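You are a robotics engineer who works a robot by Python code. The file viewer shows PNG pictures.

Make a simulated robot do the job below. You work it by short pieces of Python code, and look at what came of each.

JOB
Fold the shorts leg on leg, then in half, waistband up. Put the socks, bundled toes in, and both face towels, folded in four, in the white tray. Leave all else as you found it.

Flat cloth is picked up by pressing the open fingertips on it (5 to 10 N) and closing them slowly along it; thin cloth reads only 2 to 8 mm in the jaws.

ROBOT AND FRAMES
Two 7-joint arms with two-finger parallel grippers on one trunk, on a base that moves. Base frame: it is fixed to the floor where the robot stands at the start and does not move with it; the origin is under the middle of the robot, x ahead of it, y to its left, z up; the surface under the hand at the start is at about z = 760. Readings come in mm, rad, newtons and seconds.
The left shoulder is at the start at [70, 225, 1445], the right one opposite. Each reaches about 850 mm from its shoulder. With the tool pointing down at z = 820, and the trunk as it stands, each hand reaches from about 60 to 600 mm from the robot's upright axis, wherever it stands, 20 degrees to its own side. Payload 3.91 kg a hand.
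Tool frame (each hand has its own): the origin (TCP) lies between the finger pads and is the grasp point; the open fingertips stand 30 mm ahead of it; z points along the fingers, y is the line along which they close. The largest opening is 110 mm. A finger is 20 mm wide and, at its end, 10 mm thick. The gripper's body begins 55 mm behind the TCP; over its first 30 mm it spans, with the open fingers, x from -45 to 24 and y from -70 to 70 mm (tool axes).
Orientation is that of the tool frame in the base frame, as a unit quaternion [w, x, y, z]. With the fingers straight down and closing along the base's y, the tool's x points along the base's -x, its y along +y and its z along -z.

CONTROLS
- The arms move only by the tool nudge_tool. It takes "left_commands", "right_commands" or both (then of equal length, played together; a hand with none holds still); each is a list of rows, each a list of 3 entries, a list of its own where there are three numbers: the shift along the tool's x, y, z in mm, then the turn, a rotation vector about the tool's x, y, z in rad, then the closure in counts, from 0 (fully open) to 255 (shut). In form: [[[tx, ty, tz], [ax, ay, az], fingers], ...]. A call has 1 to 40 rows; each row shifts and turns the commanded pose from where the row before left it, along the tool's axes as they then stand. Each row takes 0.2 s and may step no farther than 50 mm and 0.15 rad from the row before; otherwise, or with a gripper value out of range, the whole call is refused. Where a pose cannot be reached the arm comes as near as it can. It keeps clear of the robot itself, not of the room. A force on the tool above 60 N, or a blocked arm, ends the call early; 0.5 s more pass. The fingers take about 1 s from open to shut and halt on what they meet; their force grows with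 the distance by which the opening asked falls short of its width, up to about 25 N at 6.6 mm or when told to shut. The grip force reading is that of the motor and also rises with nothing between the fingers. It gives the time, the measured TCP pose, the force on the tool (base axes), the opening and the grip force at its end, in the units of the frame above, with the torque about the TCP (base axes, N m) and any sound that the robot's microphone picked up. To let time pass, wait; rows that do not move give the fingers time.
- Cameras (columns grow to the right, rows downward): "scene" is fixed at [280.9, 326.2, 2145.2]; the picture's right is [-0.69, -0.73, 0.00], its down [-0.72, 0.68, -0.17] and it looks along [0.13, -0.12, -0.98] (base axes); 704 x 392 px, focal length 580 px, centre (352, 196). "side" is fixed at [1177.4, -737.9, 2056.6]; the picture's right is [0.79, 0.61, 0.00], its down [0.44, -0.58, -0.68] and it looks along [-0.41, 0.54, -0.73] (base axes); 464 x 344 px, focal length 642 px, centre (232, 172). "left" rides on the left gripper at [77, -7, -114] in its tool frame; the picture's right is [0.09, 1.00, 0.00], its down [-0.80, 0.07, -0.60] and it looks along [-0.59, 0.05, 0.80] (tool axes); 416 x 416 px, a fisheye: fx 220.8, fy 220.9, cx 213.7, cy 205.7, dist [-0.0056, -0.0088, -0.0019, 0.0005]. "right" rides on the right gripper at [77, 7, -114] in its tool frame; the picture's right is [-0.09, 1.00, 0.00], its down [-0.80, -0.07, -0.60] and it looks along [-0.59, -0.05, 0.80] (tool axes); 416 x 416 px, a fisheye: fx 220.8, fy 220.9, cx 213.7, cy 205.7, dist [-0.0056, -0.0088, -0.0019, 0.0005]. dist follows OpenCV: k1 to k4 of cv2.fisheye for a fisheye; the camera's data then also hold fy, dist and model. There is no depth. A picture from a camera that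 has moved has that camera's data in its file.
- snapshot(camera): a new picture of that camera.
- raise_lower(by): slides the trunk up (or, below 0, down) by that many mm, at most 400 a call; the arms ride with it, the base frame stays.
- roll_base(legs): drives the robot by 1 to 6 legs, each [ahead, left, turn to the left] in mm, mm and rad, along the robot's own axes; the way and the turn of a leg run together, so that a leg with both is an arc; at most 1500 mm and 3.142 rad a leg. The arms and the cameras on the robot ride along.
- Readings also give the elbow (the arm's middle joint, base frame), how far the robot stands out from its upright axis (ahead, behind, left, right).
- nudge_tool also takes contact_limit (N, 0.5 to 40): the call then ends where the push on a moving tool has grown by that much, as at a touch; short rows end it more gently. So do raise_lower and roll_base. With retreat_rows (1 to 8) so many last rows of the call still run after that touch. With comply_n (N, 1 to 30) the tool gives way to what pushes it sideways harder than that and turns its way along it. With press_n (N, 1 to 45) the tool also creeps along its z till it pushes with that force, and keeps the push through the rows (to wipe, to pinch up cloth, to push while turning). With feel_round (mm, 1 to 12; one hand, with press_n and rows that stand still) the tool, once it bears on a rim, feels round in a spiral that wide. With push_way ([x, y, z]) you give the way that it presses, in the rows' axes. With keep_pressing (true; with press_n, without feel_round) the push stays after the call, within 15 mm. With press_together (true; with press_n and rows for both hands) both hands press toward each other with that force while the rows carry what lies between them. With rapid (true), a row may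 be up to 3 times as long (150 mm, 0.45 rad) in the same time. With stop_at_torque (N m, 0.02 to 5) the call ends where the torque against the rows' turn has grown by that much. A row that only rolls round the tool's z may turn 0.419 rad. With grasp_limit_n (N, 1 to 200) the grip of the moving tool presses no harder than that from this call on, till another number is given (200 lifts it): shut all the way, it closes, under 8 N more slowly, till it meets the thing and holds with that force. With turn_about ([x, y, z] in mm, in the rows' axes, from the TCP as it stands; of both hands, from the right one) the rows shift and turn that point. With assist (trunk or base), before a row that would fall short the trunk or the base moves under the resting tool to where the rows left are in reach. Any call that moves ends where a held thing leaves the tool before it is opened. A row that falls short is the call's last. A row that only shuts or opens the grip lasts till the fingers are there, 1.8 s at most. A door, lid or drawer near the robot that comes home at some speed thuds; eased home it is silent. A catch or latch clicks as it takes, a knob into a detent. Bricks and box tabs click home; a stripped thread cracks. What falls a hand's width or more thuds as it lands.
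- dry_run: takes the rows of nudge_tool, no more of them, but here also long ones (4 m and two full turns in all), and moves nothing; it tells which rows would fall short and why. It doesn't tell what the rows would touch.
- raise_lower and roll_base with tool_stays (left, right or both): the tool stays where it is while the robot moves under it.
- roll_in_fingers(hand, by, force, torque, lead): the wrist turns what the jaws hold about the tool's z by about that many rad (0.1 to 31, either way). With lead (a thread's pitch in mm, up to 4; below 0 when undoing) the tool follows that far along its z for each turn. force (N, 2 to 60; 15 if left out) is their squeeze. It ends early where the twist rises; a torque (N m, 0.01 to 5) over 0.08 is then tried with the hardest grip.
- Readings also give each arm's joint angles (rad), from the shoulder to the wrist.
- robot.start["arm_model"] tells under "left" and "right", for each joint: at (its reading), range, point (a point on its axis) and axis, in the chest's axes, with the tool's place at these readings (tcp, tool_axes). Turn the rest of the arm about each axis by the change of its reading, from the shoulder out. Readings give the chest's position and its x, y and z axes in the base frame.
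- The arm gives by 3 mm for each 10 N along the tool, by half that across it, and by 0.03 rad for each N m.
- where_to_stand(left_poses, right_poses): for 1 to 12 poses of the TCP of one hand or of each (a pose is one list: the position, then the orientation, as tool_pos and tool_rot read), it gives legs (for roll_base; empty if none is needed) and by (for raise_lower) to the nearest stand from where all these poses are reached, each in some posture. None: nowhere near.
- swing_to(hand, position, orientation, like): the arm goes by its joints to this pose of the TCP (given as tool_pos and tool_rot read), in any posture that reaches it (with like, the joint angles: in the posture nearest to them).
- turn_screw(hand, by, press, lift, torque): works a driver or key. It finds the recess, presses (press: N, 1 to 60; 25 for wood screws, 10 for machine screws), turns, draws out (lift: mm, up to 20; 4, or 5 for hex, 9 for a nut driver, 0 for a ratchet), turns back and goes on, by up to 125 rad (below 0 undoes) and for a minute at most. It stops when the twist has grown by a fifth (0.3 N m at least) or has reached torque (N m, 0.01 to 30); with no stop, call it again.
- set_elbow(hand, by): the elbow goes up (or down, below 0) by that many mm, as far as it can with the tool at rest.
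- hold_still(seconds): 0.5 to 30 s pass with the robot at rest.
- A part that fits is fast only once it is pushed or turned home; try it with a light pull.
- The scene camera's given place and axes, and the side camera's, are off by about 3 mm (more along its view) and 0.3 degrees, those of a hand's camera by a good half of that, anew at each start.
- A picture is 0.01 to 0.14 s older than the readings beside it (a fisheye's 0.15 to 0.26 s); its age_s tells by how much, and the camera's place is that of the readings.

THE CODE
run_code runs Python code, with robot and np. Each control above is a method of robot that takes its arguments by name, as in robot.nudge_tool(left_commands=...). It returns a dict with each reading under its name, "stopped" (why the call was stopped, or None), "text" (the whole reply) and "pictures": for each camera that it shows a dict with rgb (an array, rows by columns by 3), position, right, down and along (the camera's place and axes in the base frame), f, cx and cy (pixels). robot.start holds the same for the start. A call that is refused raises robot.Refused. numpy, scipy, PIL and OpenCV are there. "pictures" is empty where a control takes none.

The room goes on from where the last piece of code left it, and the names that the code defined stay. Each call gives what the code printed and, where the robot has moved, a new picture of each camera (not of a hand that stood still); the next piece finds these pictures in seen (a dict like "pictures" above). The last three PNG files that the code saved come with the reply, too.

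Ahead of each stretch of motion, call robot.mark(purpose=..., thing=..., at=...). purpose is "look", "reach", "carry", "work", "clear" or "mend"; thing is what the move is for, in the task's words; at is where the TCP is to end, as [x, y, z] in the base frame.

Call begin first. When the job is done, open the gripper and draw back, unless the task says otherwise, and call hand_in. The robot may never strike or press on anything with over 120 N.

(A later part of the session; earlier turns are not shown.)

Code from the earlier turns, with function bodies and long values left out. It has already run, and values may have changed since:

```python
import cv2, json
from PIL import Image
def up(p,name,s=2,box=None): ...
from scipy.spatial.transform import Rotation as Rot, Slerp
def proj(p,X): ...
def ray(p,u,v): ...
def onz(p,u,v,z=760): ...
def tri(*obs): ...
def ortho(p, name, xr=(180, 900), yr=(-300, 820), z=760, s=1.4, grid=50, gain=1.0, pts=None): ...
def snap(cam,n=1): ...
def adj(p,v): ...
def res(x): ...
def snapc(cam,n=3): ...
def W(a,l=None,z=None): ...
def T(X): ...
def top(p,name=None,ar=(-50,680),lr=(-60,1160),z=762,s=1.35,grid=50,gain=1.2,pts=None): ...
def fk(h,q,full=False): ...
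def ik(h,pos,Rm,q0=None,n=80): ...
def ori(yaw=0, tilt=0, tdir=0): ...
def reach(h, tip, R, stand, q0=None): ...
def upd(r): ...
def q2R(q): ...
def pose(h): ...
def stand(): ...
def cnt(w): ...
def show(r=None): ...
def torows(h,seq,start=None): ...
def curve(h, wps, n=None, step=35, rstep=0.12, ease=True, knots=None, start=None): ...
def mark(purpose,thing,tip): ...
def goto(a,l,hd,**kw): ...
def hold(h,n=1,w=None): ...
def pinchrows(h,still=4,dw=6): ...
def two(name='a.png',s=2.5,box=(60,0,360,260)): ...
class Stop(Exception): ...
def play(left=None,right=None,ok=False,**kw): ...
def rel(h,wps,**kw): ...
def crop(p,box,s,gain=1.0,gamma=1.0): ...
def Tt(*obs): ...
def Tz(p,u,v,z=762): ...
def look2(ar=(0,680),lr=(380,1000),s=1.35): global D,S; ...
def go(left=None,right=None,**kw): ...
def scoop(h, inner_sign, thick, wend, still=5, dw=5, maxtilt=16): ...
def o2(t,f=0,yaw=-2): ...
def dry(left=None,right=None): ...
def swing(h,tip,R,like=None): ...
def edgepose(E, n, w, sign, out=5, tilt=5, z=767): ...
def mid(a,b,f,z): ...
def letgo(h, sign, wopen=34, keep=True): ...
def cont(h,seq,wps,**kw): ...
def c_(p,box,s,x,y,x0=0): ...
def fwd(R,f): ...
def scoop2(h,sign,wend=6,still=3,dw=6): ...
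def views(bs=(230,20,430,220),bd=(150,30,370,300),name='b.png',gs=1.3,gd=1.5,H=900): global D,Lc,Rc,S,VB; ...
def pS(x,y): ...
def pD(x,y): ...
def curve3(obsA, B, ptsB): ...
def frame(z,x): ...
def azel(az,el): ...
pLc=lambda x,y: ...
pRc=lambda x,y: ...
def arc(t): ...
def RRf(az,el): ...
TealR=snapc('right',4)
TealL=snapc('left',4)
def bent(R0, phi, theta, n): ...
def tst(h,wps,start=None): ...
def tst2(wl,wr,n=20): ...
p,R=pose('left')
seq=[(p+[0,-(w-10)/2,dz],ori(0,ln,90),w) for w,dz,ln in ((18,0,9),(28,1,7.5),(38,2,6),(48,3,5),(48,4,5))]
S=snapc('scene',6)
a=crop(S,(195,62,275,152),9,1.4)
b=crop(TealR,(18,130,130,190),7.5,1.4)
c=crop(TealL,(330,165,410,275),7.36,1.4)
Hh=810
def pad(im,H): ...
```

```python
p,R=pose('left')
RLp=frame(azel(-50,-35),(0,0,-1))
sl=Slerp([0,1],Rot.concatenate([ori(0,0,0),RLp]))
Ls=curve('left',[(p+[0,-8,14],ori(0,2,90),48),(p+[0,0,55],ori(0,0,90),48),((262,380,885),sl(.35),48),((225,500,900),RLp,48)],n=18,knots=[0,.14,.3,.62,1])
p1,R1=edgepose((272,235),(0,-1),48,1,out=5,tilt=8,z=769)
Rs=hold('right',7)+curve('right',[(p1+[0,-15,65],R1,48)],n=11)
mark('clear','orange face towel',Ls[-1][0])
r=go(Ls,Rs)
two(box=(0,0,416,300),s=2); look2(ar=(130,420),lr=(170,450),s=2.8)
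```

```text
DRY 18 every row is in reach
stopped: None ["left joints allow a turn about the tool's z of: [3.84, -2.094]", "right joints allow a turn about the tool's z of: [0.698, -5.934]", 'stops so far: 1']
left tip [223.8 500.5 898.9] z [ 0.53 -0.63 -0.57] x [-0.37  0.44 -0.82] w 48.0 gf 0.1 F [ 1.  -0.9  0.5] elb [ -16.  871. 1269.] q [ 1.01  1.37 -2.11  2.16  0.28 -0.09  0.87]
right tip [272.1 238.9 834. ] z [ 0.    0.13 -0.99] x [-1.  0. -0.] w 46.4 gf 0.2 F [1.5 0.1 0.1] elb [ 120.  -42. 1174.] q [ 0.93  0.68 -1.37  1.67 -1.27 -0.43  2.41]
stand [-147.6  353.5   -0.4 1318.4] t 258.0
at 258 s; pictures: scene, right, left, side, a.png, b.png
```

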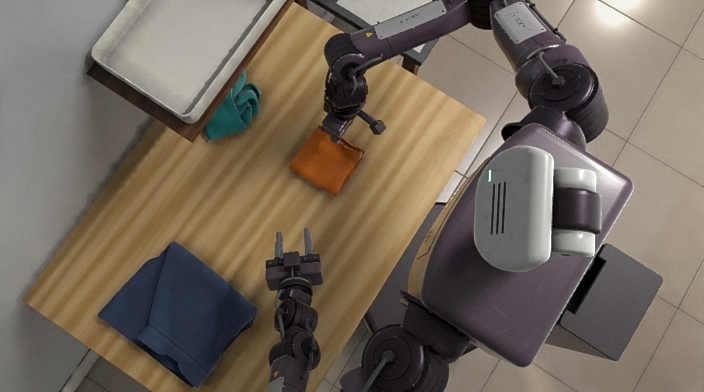

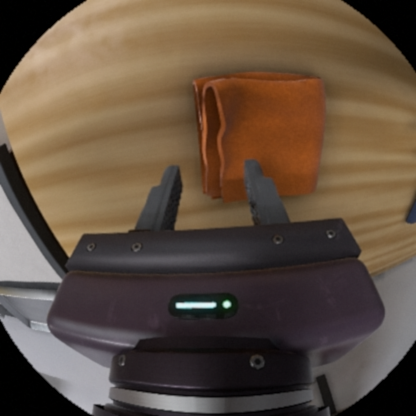

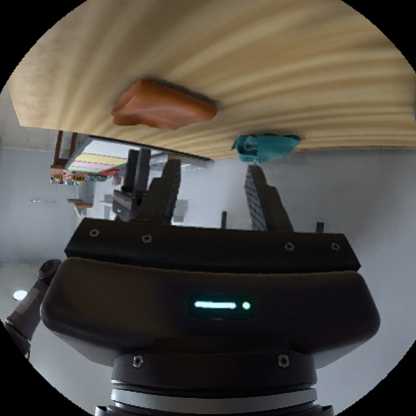

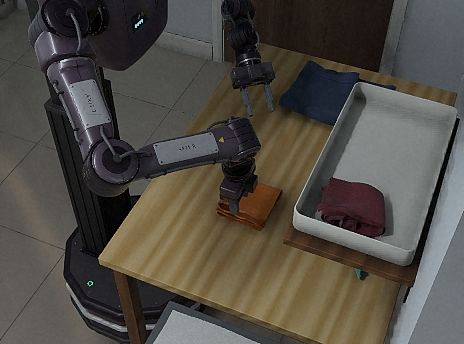

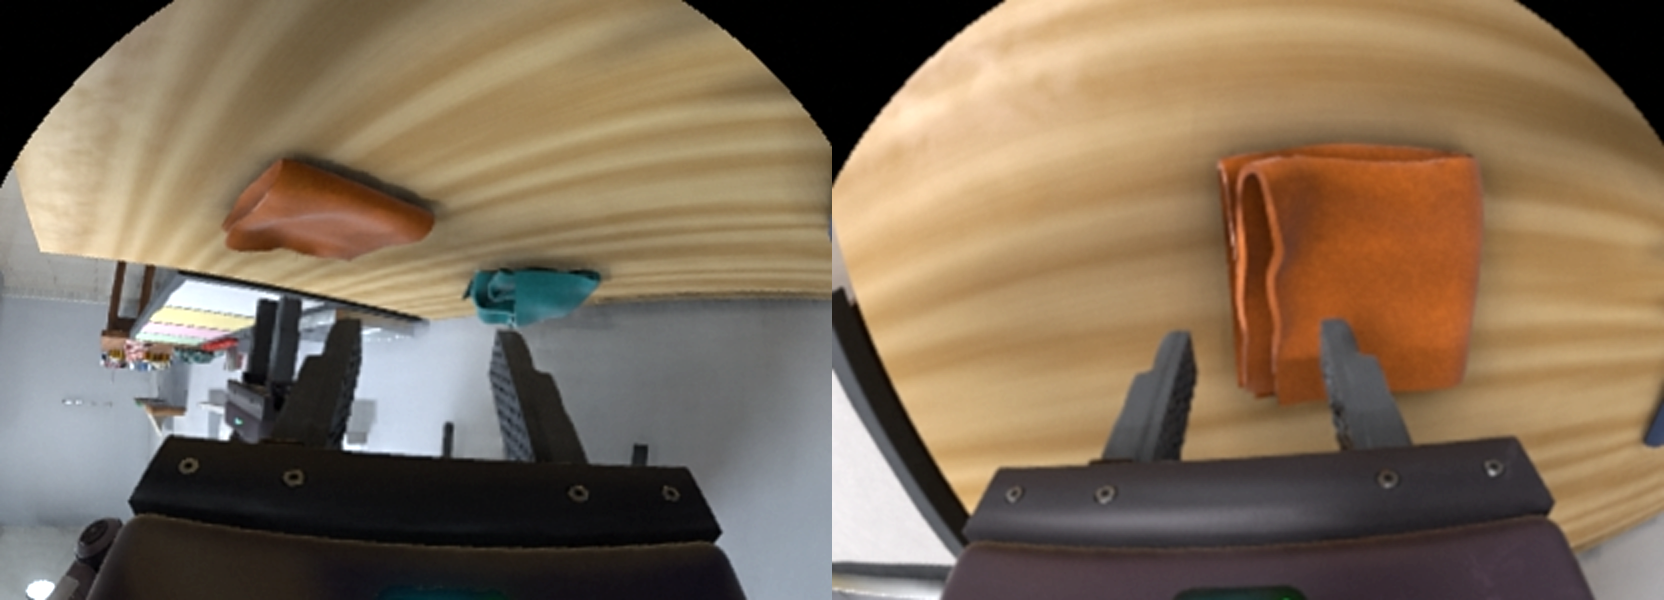

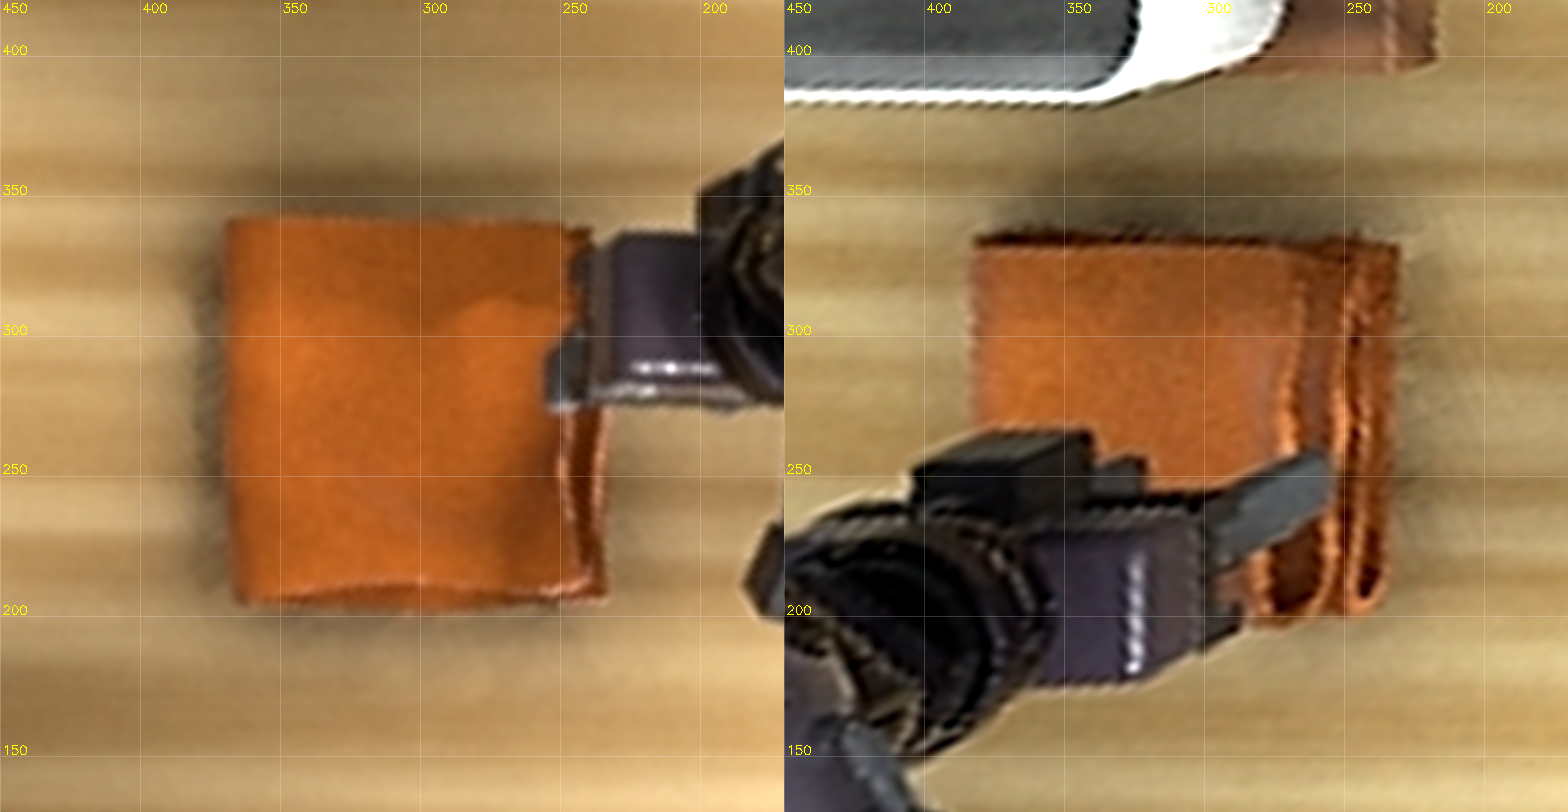

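```python
S=snapc('scene',5);D=snapc('side',5)
Image.fromarray(np.vstack([top(S,None,ar=(440,720),lr=(0,480),z=1080,s=2.2,grid=25,gain=0.9),top(D,None,ar=(440,720),lr=(0,480),z=1080,s=2.2,grid=25,gain=1.5)])).save('b.png')
for lt in (235,300):
  for ps in (90,-90):
    seq=curve('right',[((272,250,900),ori(0,10,90)),((320,lt,1100),ori(ps*.5,25,0)),((380,lt,1260),ori(ps,42,0)),((560,lt,1250),ori(ps,42,0)),((625,lt,1190),ori(ps,40,0)),((545,lt,1105),ori(ps,28,0))],n=30,ease=False)
    print(lt,ps,dry(None,seq)[:300])
```

```text
235 90 every row is in reach
235 -90 right hand would fall short: row 6, 7, 8, 9, 10, 11, 12, 13, 14, 15, 16, 17, 18 (row 6: joint 5, 7 at its end (1 is at the shoulder); short by 23.0 mm and 0.105 rad; another posture of the arm reaches the last pose; with assist the robot looks for a place from which the rows are in reach)
300 90 every row is in reach
300 -90 right hand would fall short: row 5, 6, 7, 8, 9, 10, 11, 12, 13, 14, 15, 16, 17, 18 (row 5: joint 5, 7 at its end (1 is at the shoulder); short by 7.0 mm and 0.035 rad; another posture of the arm reaches the last pose; with assist the robot looks for a place from which the rows are in reach)
at 258 s; pictures: scene, side, b.png
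```

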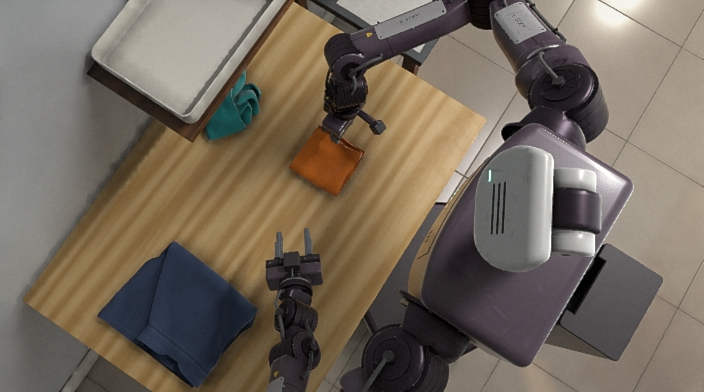

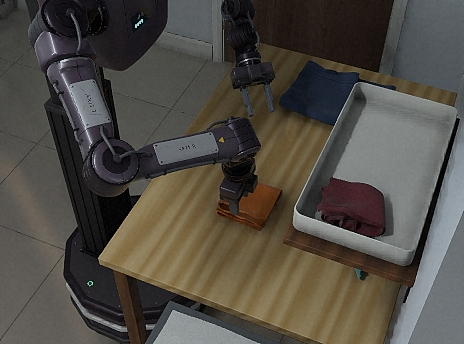

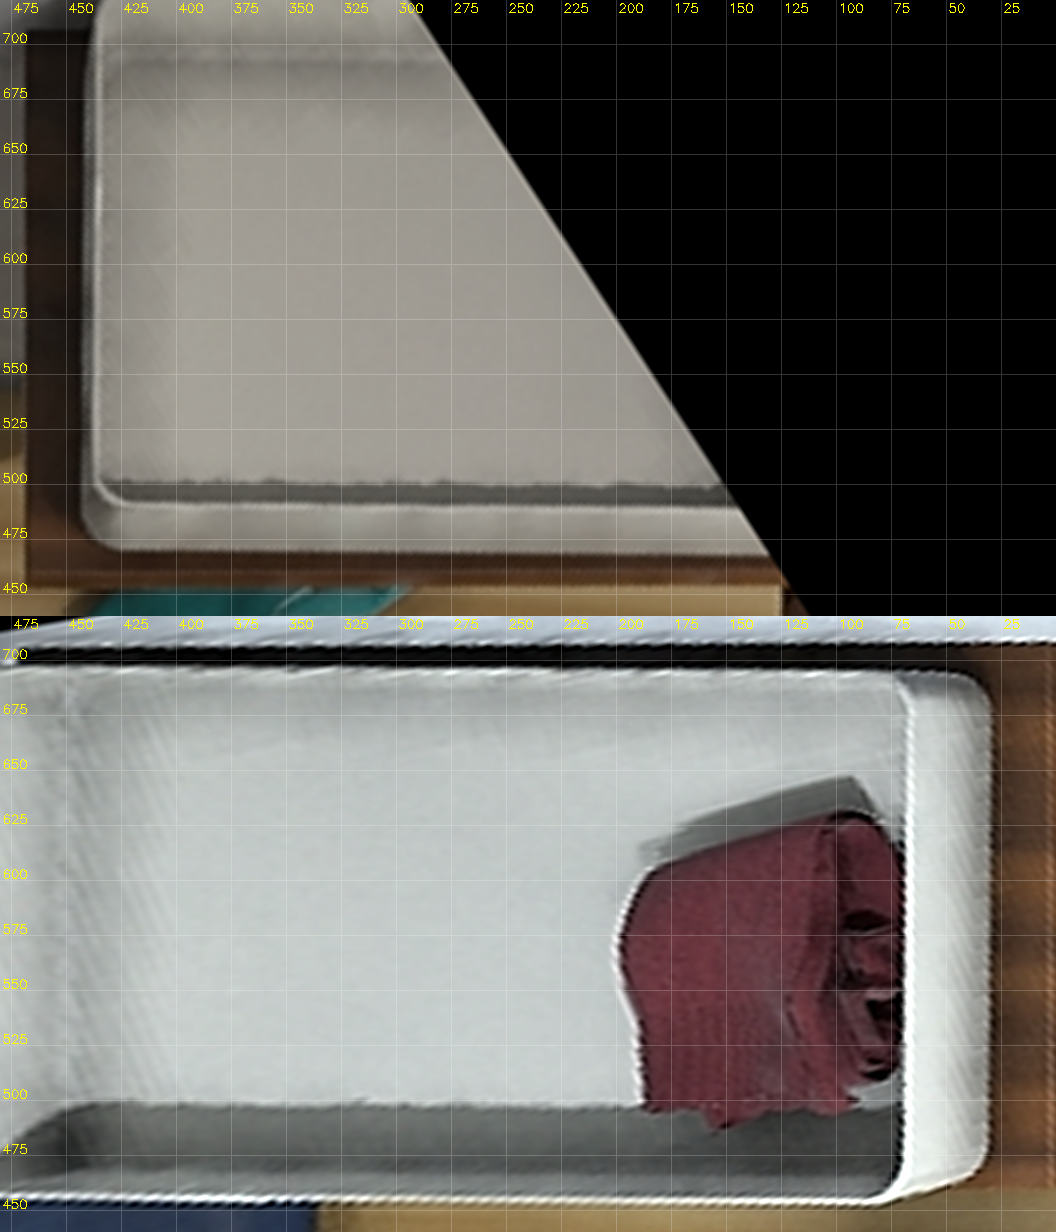

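```python
p1,R1=edgepose((273,234),(0,-1),53,1,out=5,tilt=10,z=771)
seq=curve('right',[(p1+[0,0,30],R1,53),(p1,R1,53)],n=7)
mark('reach','orange face towel',p1)
r=go(None,seq,quiet=True)
r=play(None,scoop('right',1,9,22,still=3,dw=6,maxtilt=16),press_n=6)
two(box=(60,40,360,260),s=2.7); views(bs=(270,100,400,210),bd=(190,150,310,250),H=700)
```

```text
DRY 7 every row is in reach
stopped: None ["right joints allow a turn about the tool's z of: [2.094, -5.76]", 'stops so far: 1']
left tip [223.5 500.9 899. ] z [ 0.53 -0.63 -0.57] x [-0.37  0.44 -0.82] w 48.0 gf 0.1 F [ 0.7 -1.1 -0.6] elb [ -16.  871. 1269.] q [ 1.01  1.37 -2.11  2.16  0.28 -0.09  0.87]
right tip [272.9 273.1 771.3] z [-0.    0.28 -0.96] x [-1. -0.  0.] w 12.4 gf 23.4 F [-0.6 -0.1  6. ] elb [ 106.  -29. 1144.] q [ 0.8   0.62 -1.38  1.49 -1.01 -0.35  2.17]
stand [-147.6  353.5   -0.4 1318.4] t 262.7
at 263 s; pictures: scene, right, side, a.png, b.png
```

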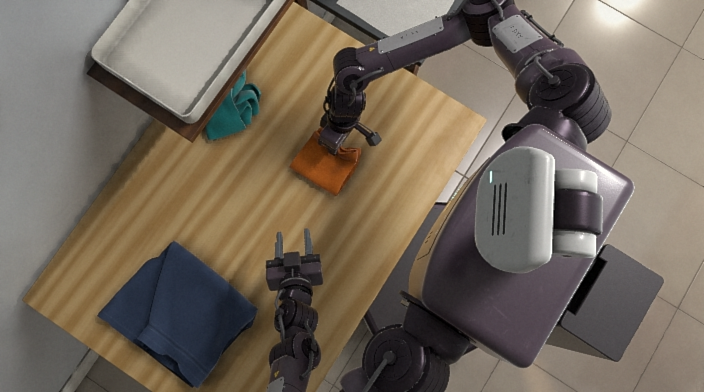

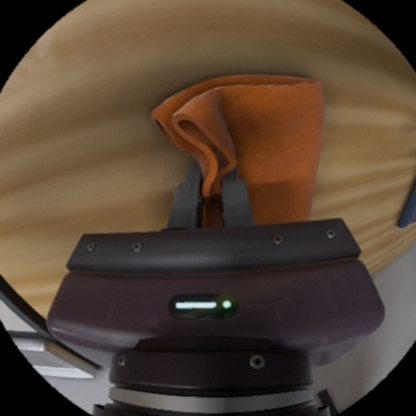

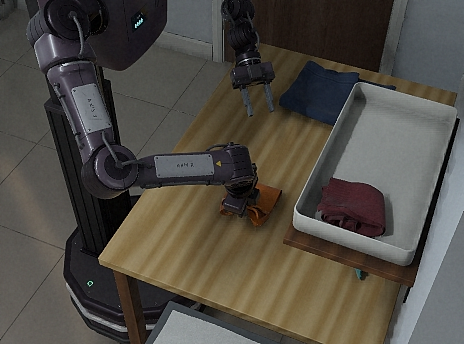

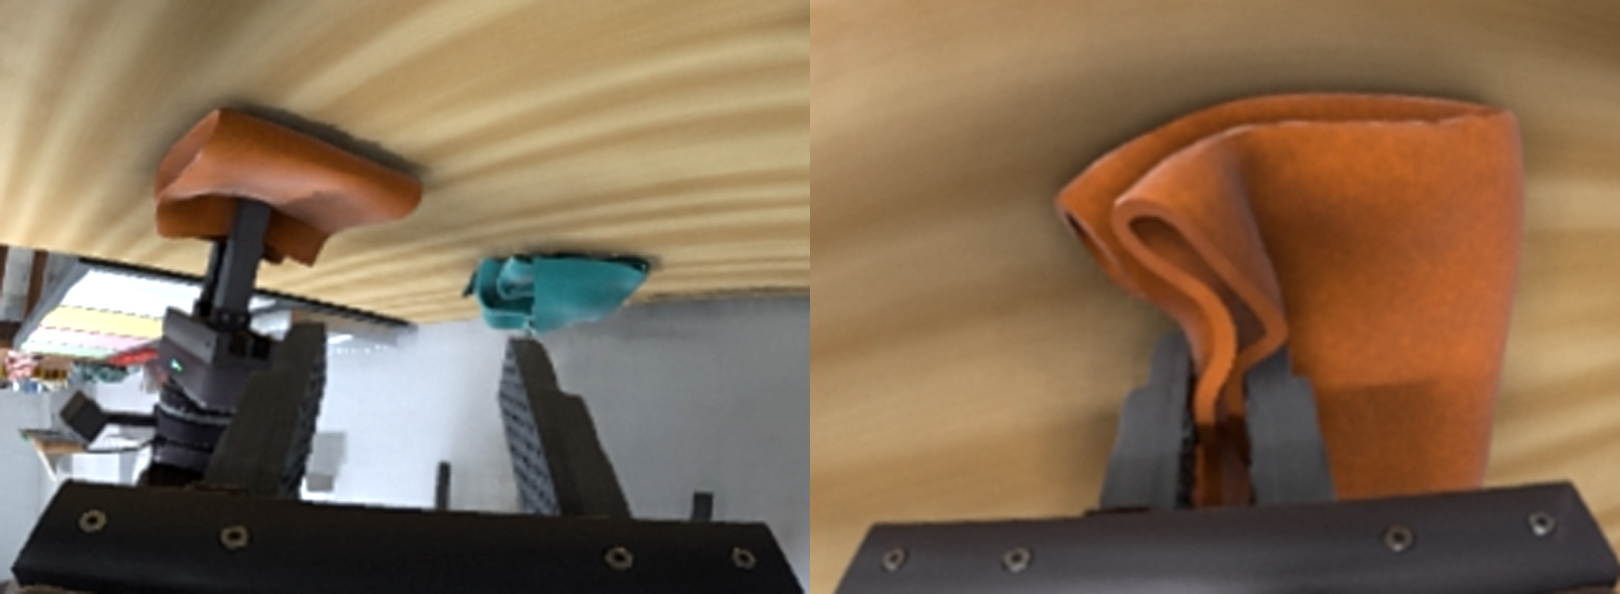

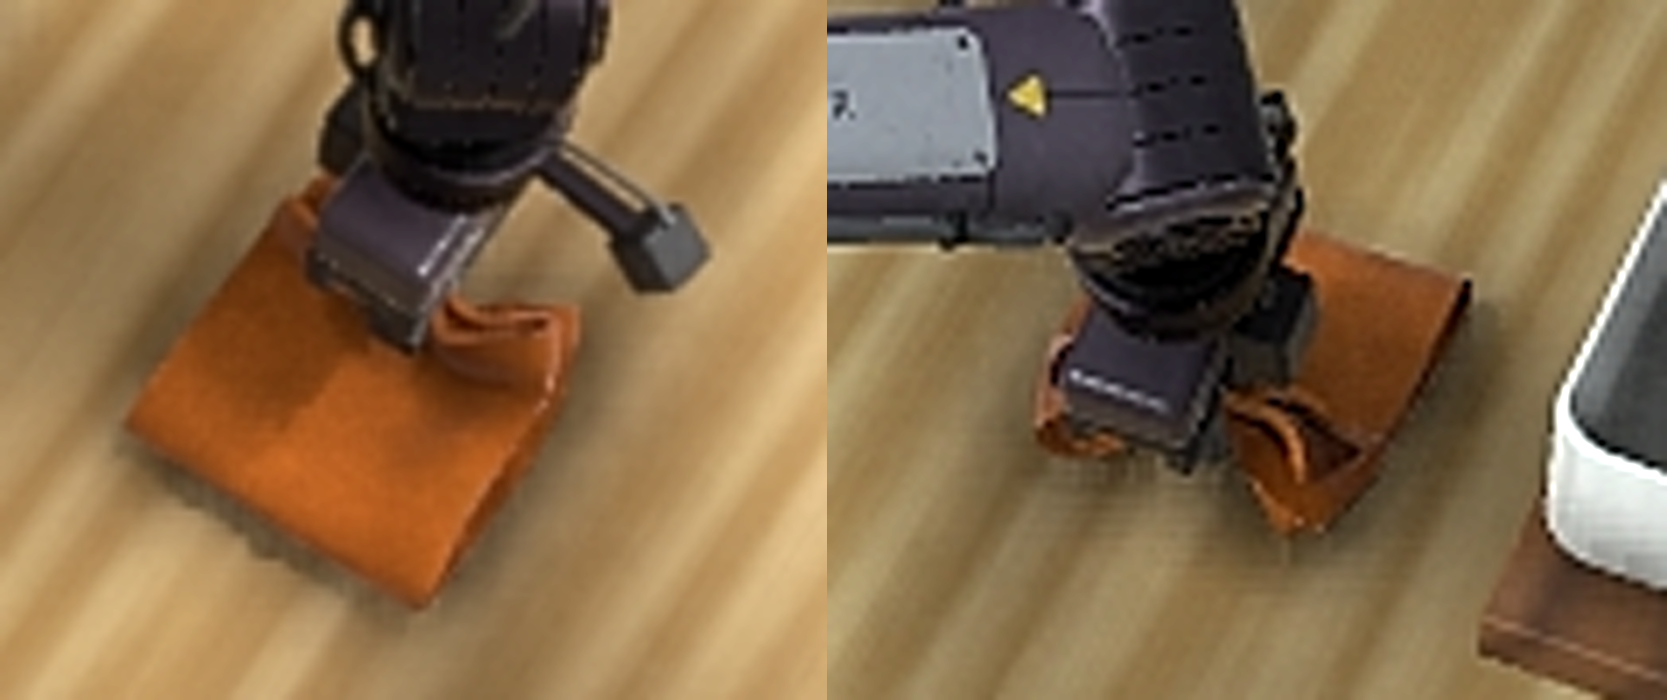

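```python
D=snapc('side',10); Rc=snapc('right',6); Lc=snapc('left',6)
Image.fromarray(np.hstack([crop(D,(212,185,282,235),12,1.9,0.8),crop(Rc,(145,95,255,228),4.512,1.6,0.8)[:600]])).save('a.png')
Image.fromarray(crop(Lc,(110,70,230,170),7,1.7,0.8)).save('b.png')
```

```text
at 263 s; pictures: a.png, b.png
```

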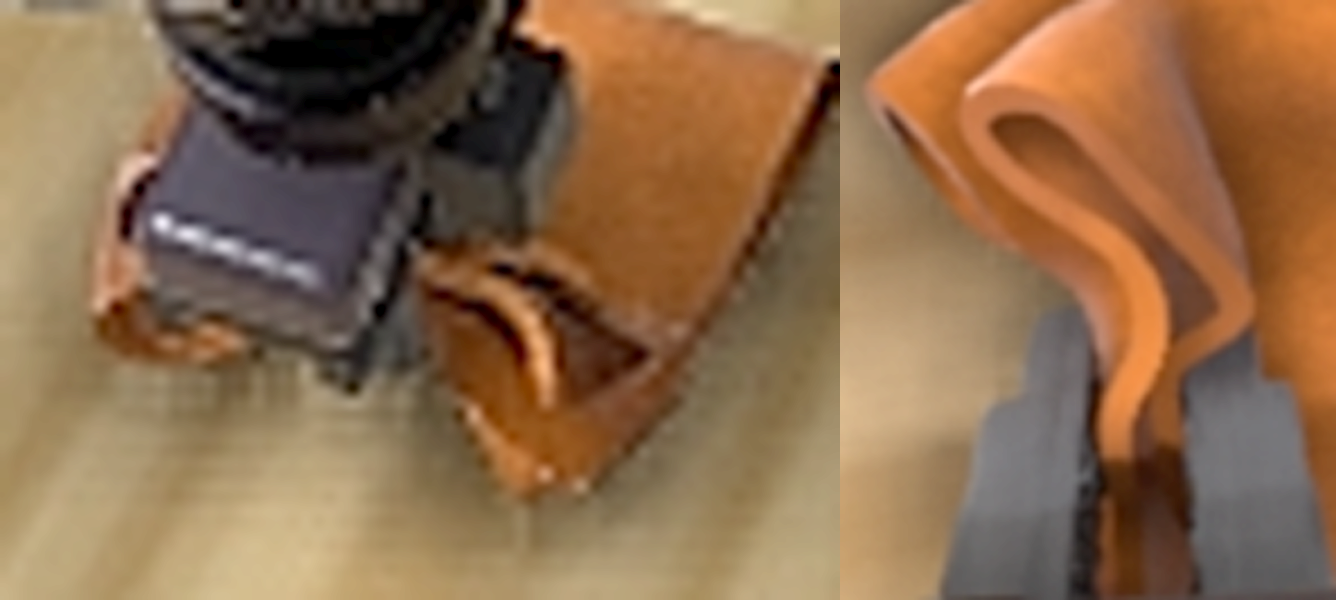

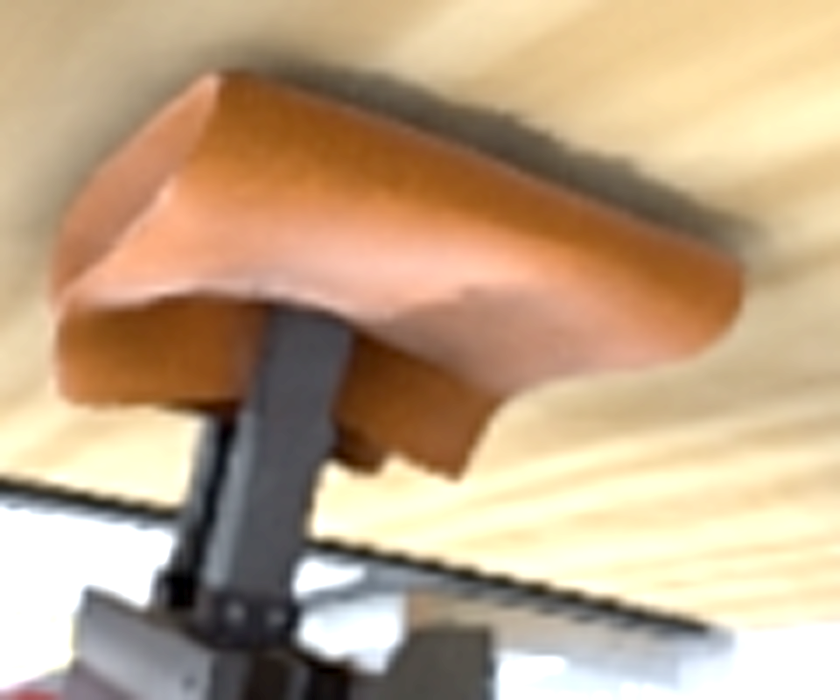

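```python
p,R=pose('right')
seq=curve('right',[(p+[0,0,7],R,0),(p+[0,14,50],ori(0,14,90),0)],n=7,knots=[0,.4,1])
mark('carry','orange face towel',(560,236,1099))
r=go(None,seq)
D=snapc('side',8); Rc=snapc('right',4); Lc=snapc('left',4)
Image.fromarray(np.hstack([crop(D,(212,165,292,235),9,1.9,0.8),crop(Rc,(130,70,300,228),4,1.5,0.8)[:630]])).save('a.png')
Image.fromarray(crop(Lc,(100,60,240,180),6,1.5,0.8)).save('b.png')
```

```text
DRY 7 every row is in reach
stopped: None ["right joints allow a turn about the tool's z of: [0.698, -5.934]", 'stops so far: 1']
left tip [223.7 500.9 898.9] z [ 0.53 -0.63 -0.57] x [-0.37  0.44 -0.82] w 48.0 gf 0.0 F [ 0.7 -1.1 -0.6] elb [ -16.  871. 1269.] q [ 1.01  1.37 -2.11  2.16  0.28 -0.09  0.87]
right tip [272.7 286.2 818.5] z [-0.    0.24 -0.97] x [-1.  0.  0.] w 12.0 gf 22.7 F [ 1.2 -0.7 -0.8] elb [ 118.  -25. 1154.] q [ 0.86  0.61 -1.33  1.6  -1.17 -0.4   2.34]
stand [-147.6  353.5   -0.4 1318.4] t 264.5
at 265 s; pictures: scene, right, side, a.png, b.png
```

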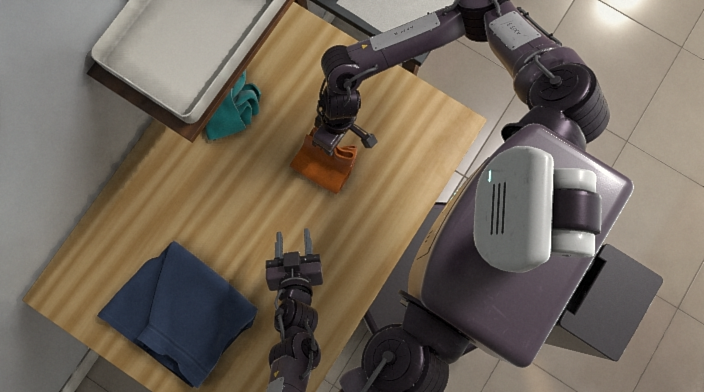

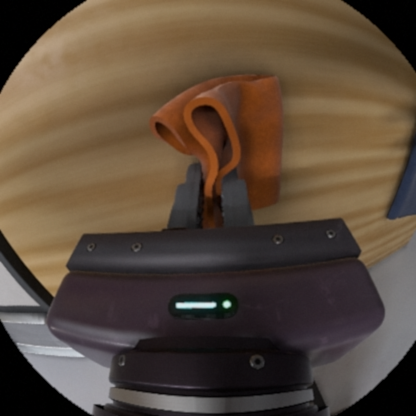

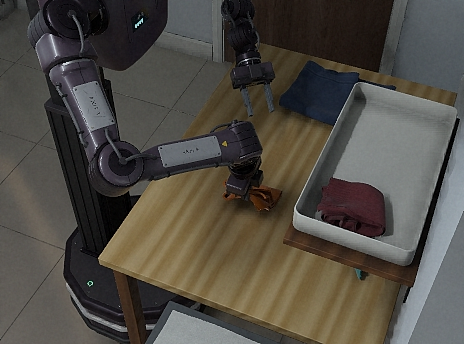

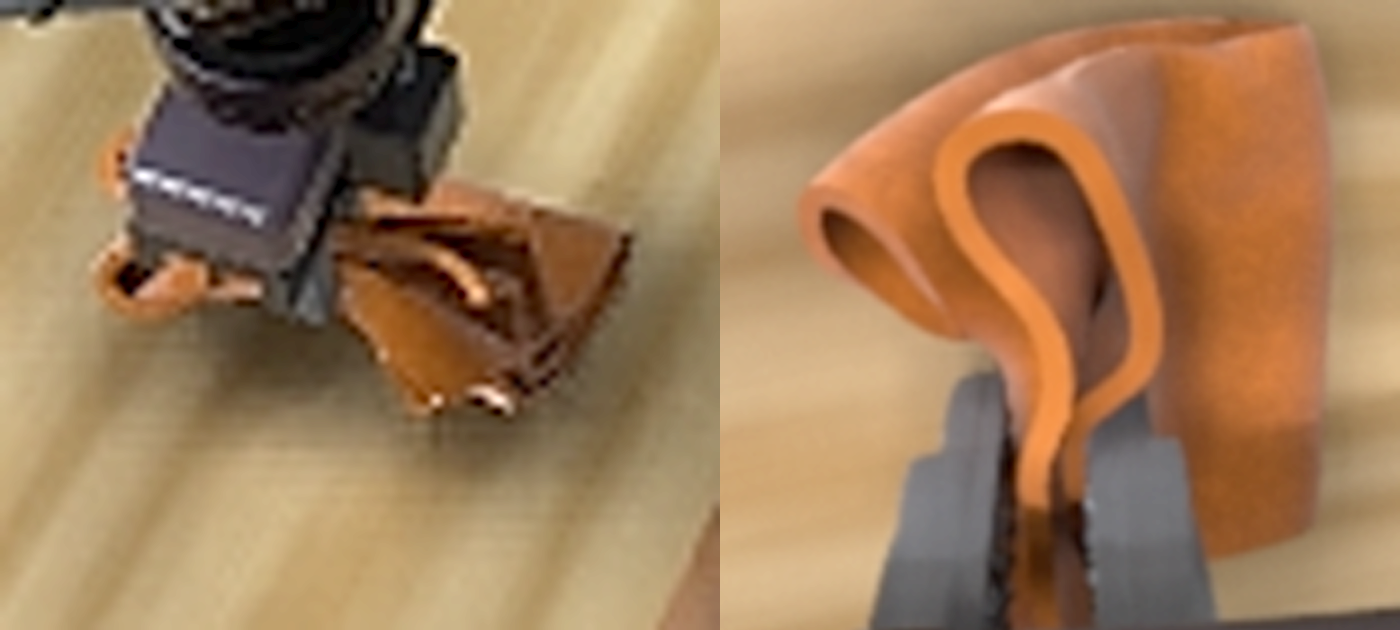

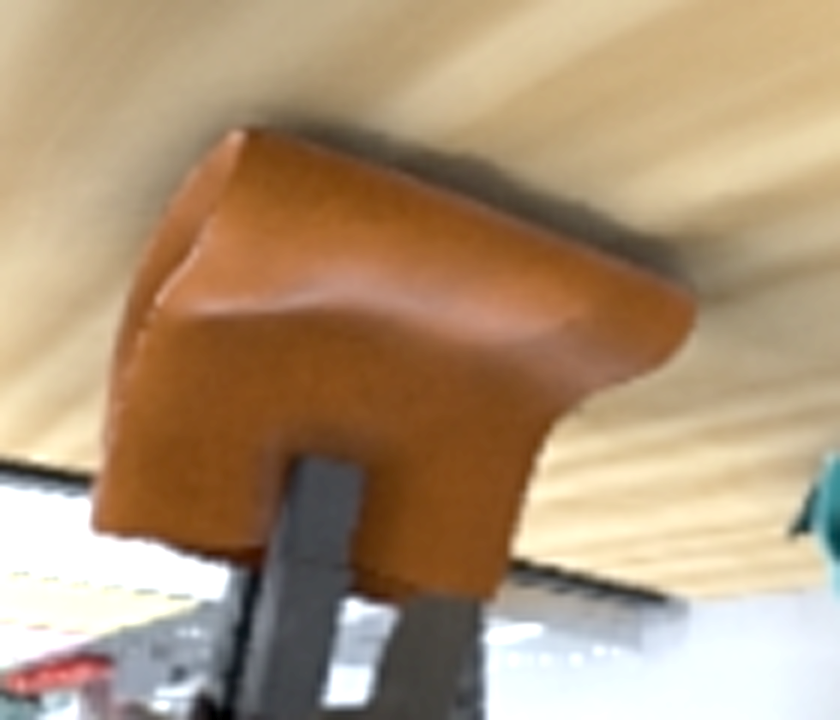

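```python
for ln in (30,36,42):
    seq=curve('right',[((276,305,885),ori(5,8,60),0),((315,275,1080),ori(45,20,0),0),((385,245,1245),ori(85,ln+4,0),0),((480,237,1262),ori(90,ln+2,0),0),((590,236,1215),ori(90,ln,0),0)],n=28)
    tx=dry(None,seq); print(ln,tx[:200])
    if 'every' in tx: break
r=go(None,seq)
views(bs=(60,0,330,160),bd=(250,60,464,290),H=600); two(box=(0,0,416,300),s=2)
```

```text
30 every row is in reach
DRY 28 every row is in reach
stopped: None ["right joints allow a turn about the tool's z of: [2.443, -4.189]", 'stops so far: 1']
left tip [223.2 500.5 899.1] z [ 0.53 -0.63 -0.57] x [-0.37  0.44 -0.82] w 48.0 gf 0.1 F [2.  1.  0.1] elb [ -18.  871. 1269.] q [ 0.99  1.38 -2.09  2.17  0.27 -0.09  0.86]
right tip [ 589.3  235.6 1216.3] z [ 0.51 -0.01 -0.86] x [-0.   -1.    0.01] w 11.2 gf 20.4 F [ 2.5  0.7 -1.9] elb [ 181.   94. 1464.] q [ 2.12  0.18 -2.16  1.   -1.07  0.31  0.9 ]
stand [-147.6  353.5   -0.4 1317.9] t 270.7
at 272 s; pictures: scene, right, side, b.png, a.png
```

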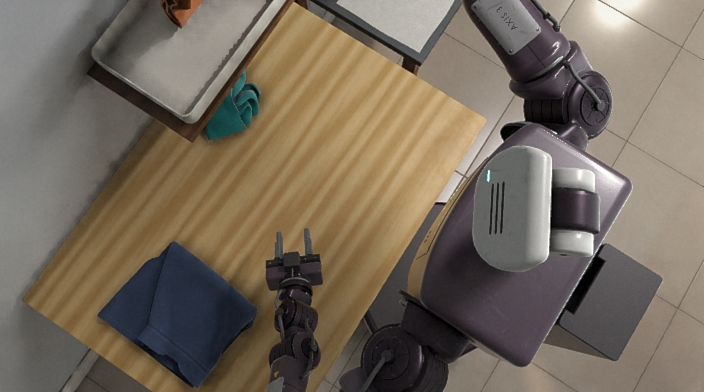

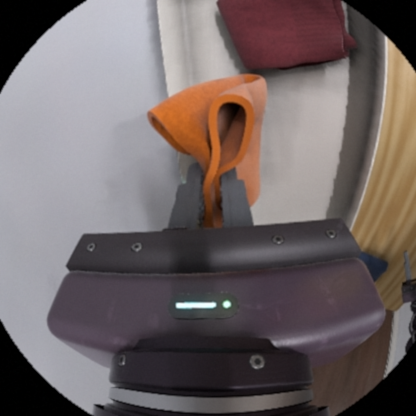

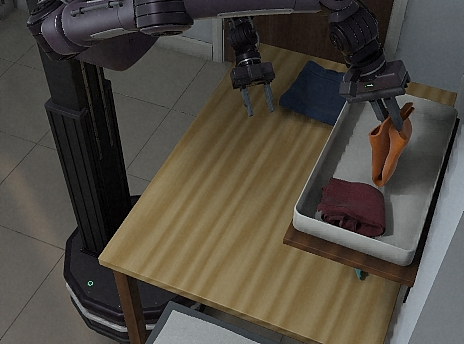

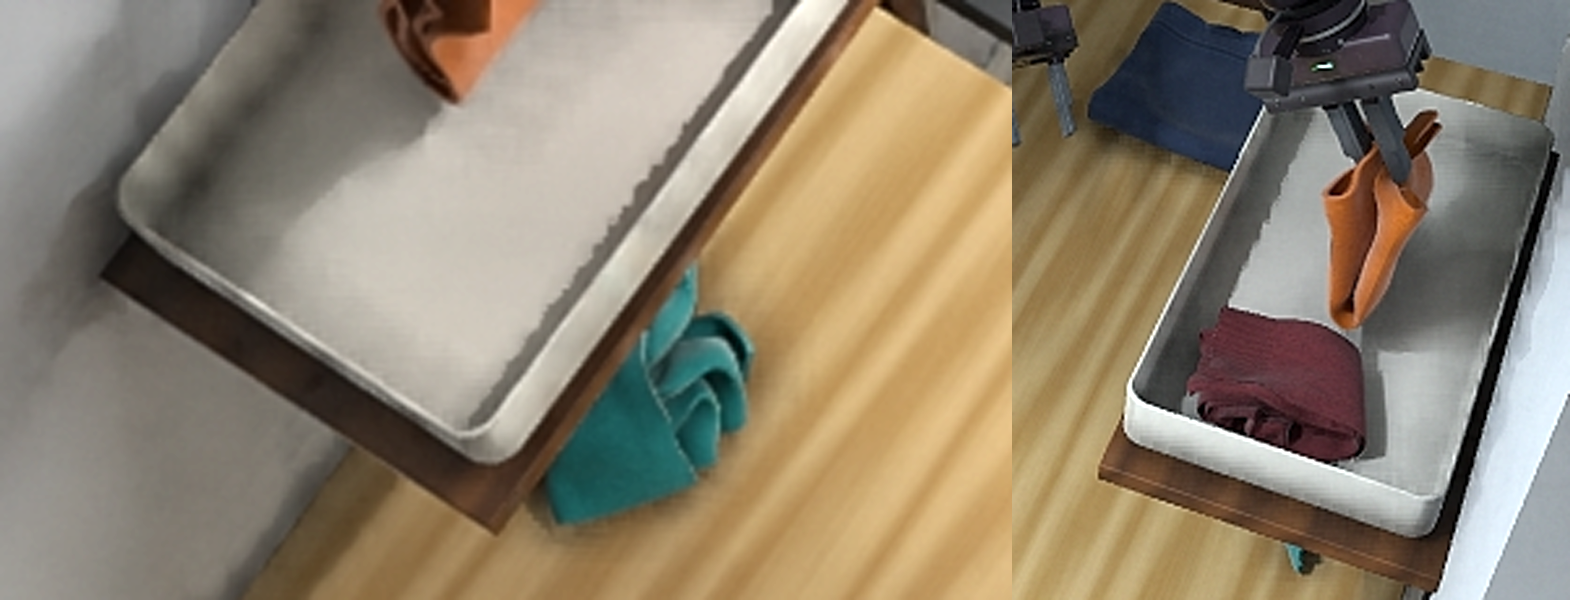

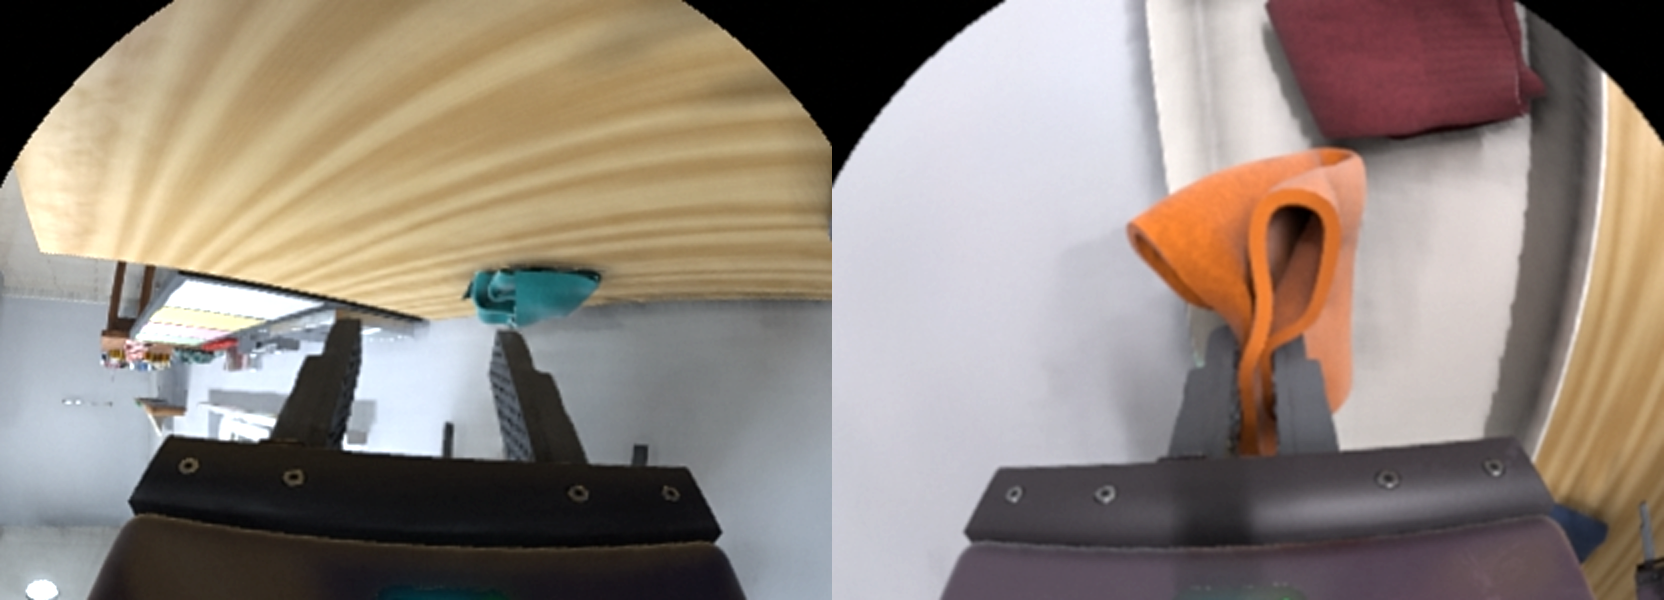

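```python
def pR(x,y): return (Rc,(x-832)/2,y/2)
def pL(x,y): return (Lc,x/2,y/2)
print('fold right',Tt(pD(1348,325),pR(1345,152)))
print('fold left',Tt(pS(457,100),pR(1340,408)))
for x,y in((1330,138),(1420,135),(1520,115),(1270,10)): print(Tz(*pR(x,y),1095))
Image.fromarray(top(Rc,None,ar=(440,720),lr=(20,300),z=1090,s=3,grid=25,gain=1.1)).save('a.png')
```

```text
fold right (array([ 591.9,  173.9, 1114.7]), [0.3, 0.3])
fold left (array([ 577.4,  305.2, 1149.6]), [5.3, 5.3])
[ 607.1  166.6 1095. ]
[ 556.6  163.4 1095. ]
[ 504.3  146.2 1095. ]
[ 636.6   82.2 1095. ]
at 272 s; pictures: a.png
```

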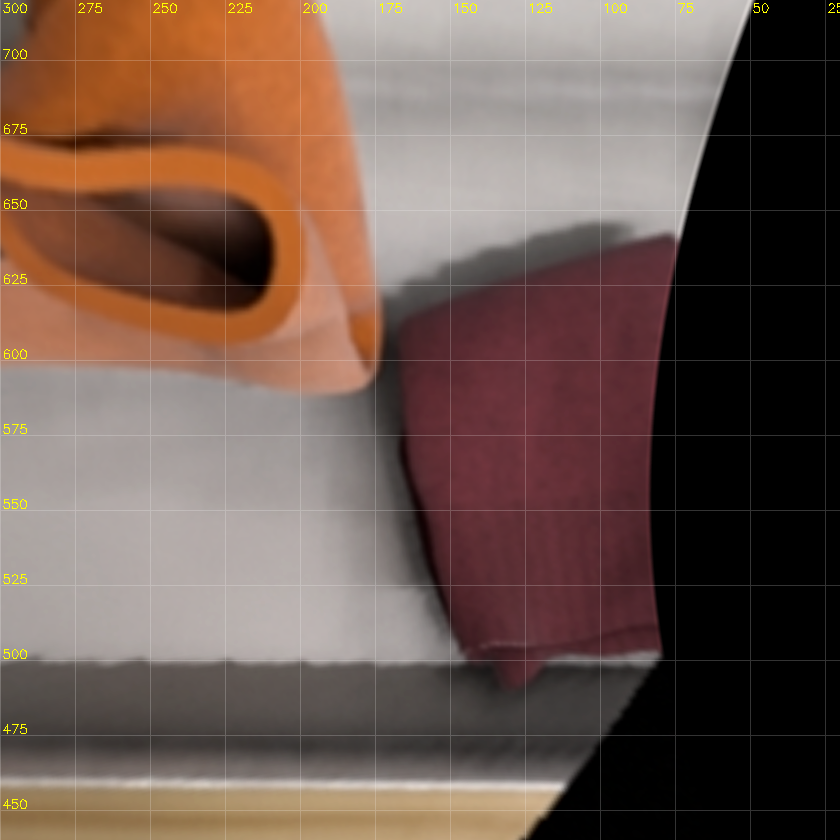

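```python
seq=curve('right',[((635,234,1200),ori(90,32,0),0),((638,234,1183),ori(90,32,0),0),((604,234,1166),ori(90,31,0),0),((570,234,1134),ori(90,28,0),0),((555,234,1101),ori(90,24,0),0)],n=16,knots=[0,.24,.36,.56,.79,1])
mark('carry','orange face towel',seq[-1][0])
r=go(None,seq)
views(bs=(60,0,330,160),bd=(250,60,464,290),H=600); two(box=(0,0,416,300),s=2)
```

```text
DRY 16 every row is in reach
stopped: None ["right joints allow a turn about the tool's z of: [2.443, -4.189]", 'stops so far: 1']
left tip [222.8 500.8 899.1] z [ 0.53 -0.63 -0.57] x [-0.37  0.44 -0.82] w 48.0 gf 0.1 F [ 0.8  0.1 -0.1] elb [ -18.  871. 1269.] q [ 1.    1.38 -2.09  2.17  0.27 -0.09  0.86]
right tip [ 554.4  235.4 1105.3] z [ 0.41  0.01 -0.91] x [-0.   -1.   -0.01] w 11.6 gf 20.8 F [ 1.8 -0.9  5.5] elb [ 198.   69. 1419.] q [ 1.96  0.26 -2.11  1.14 -1.04  0.19  0.94]
stand [-147.6  353.5   -0.4 1318.1] t 275.5
at 275 s; pictures: scene, right, side, b.png, a.png
```

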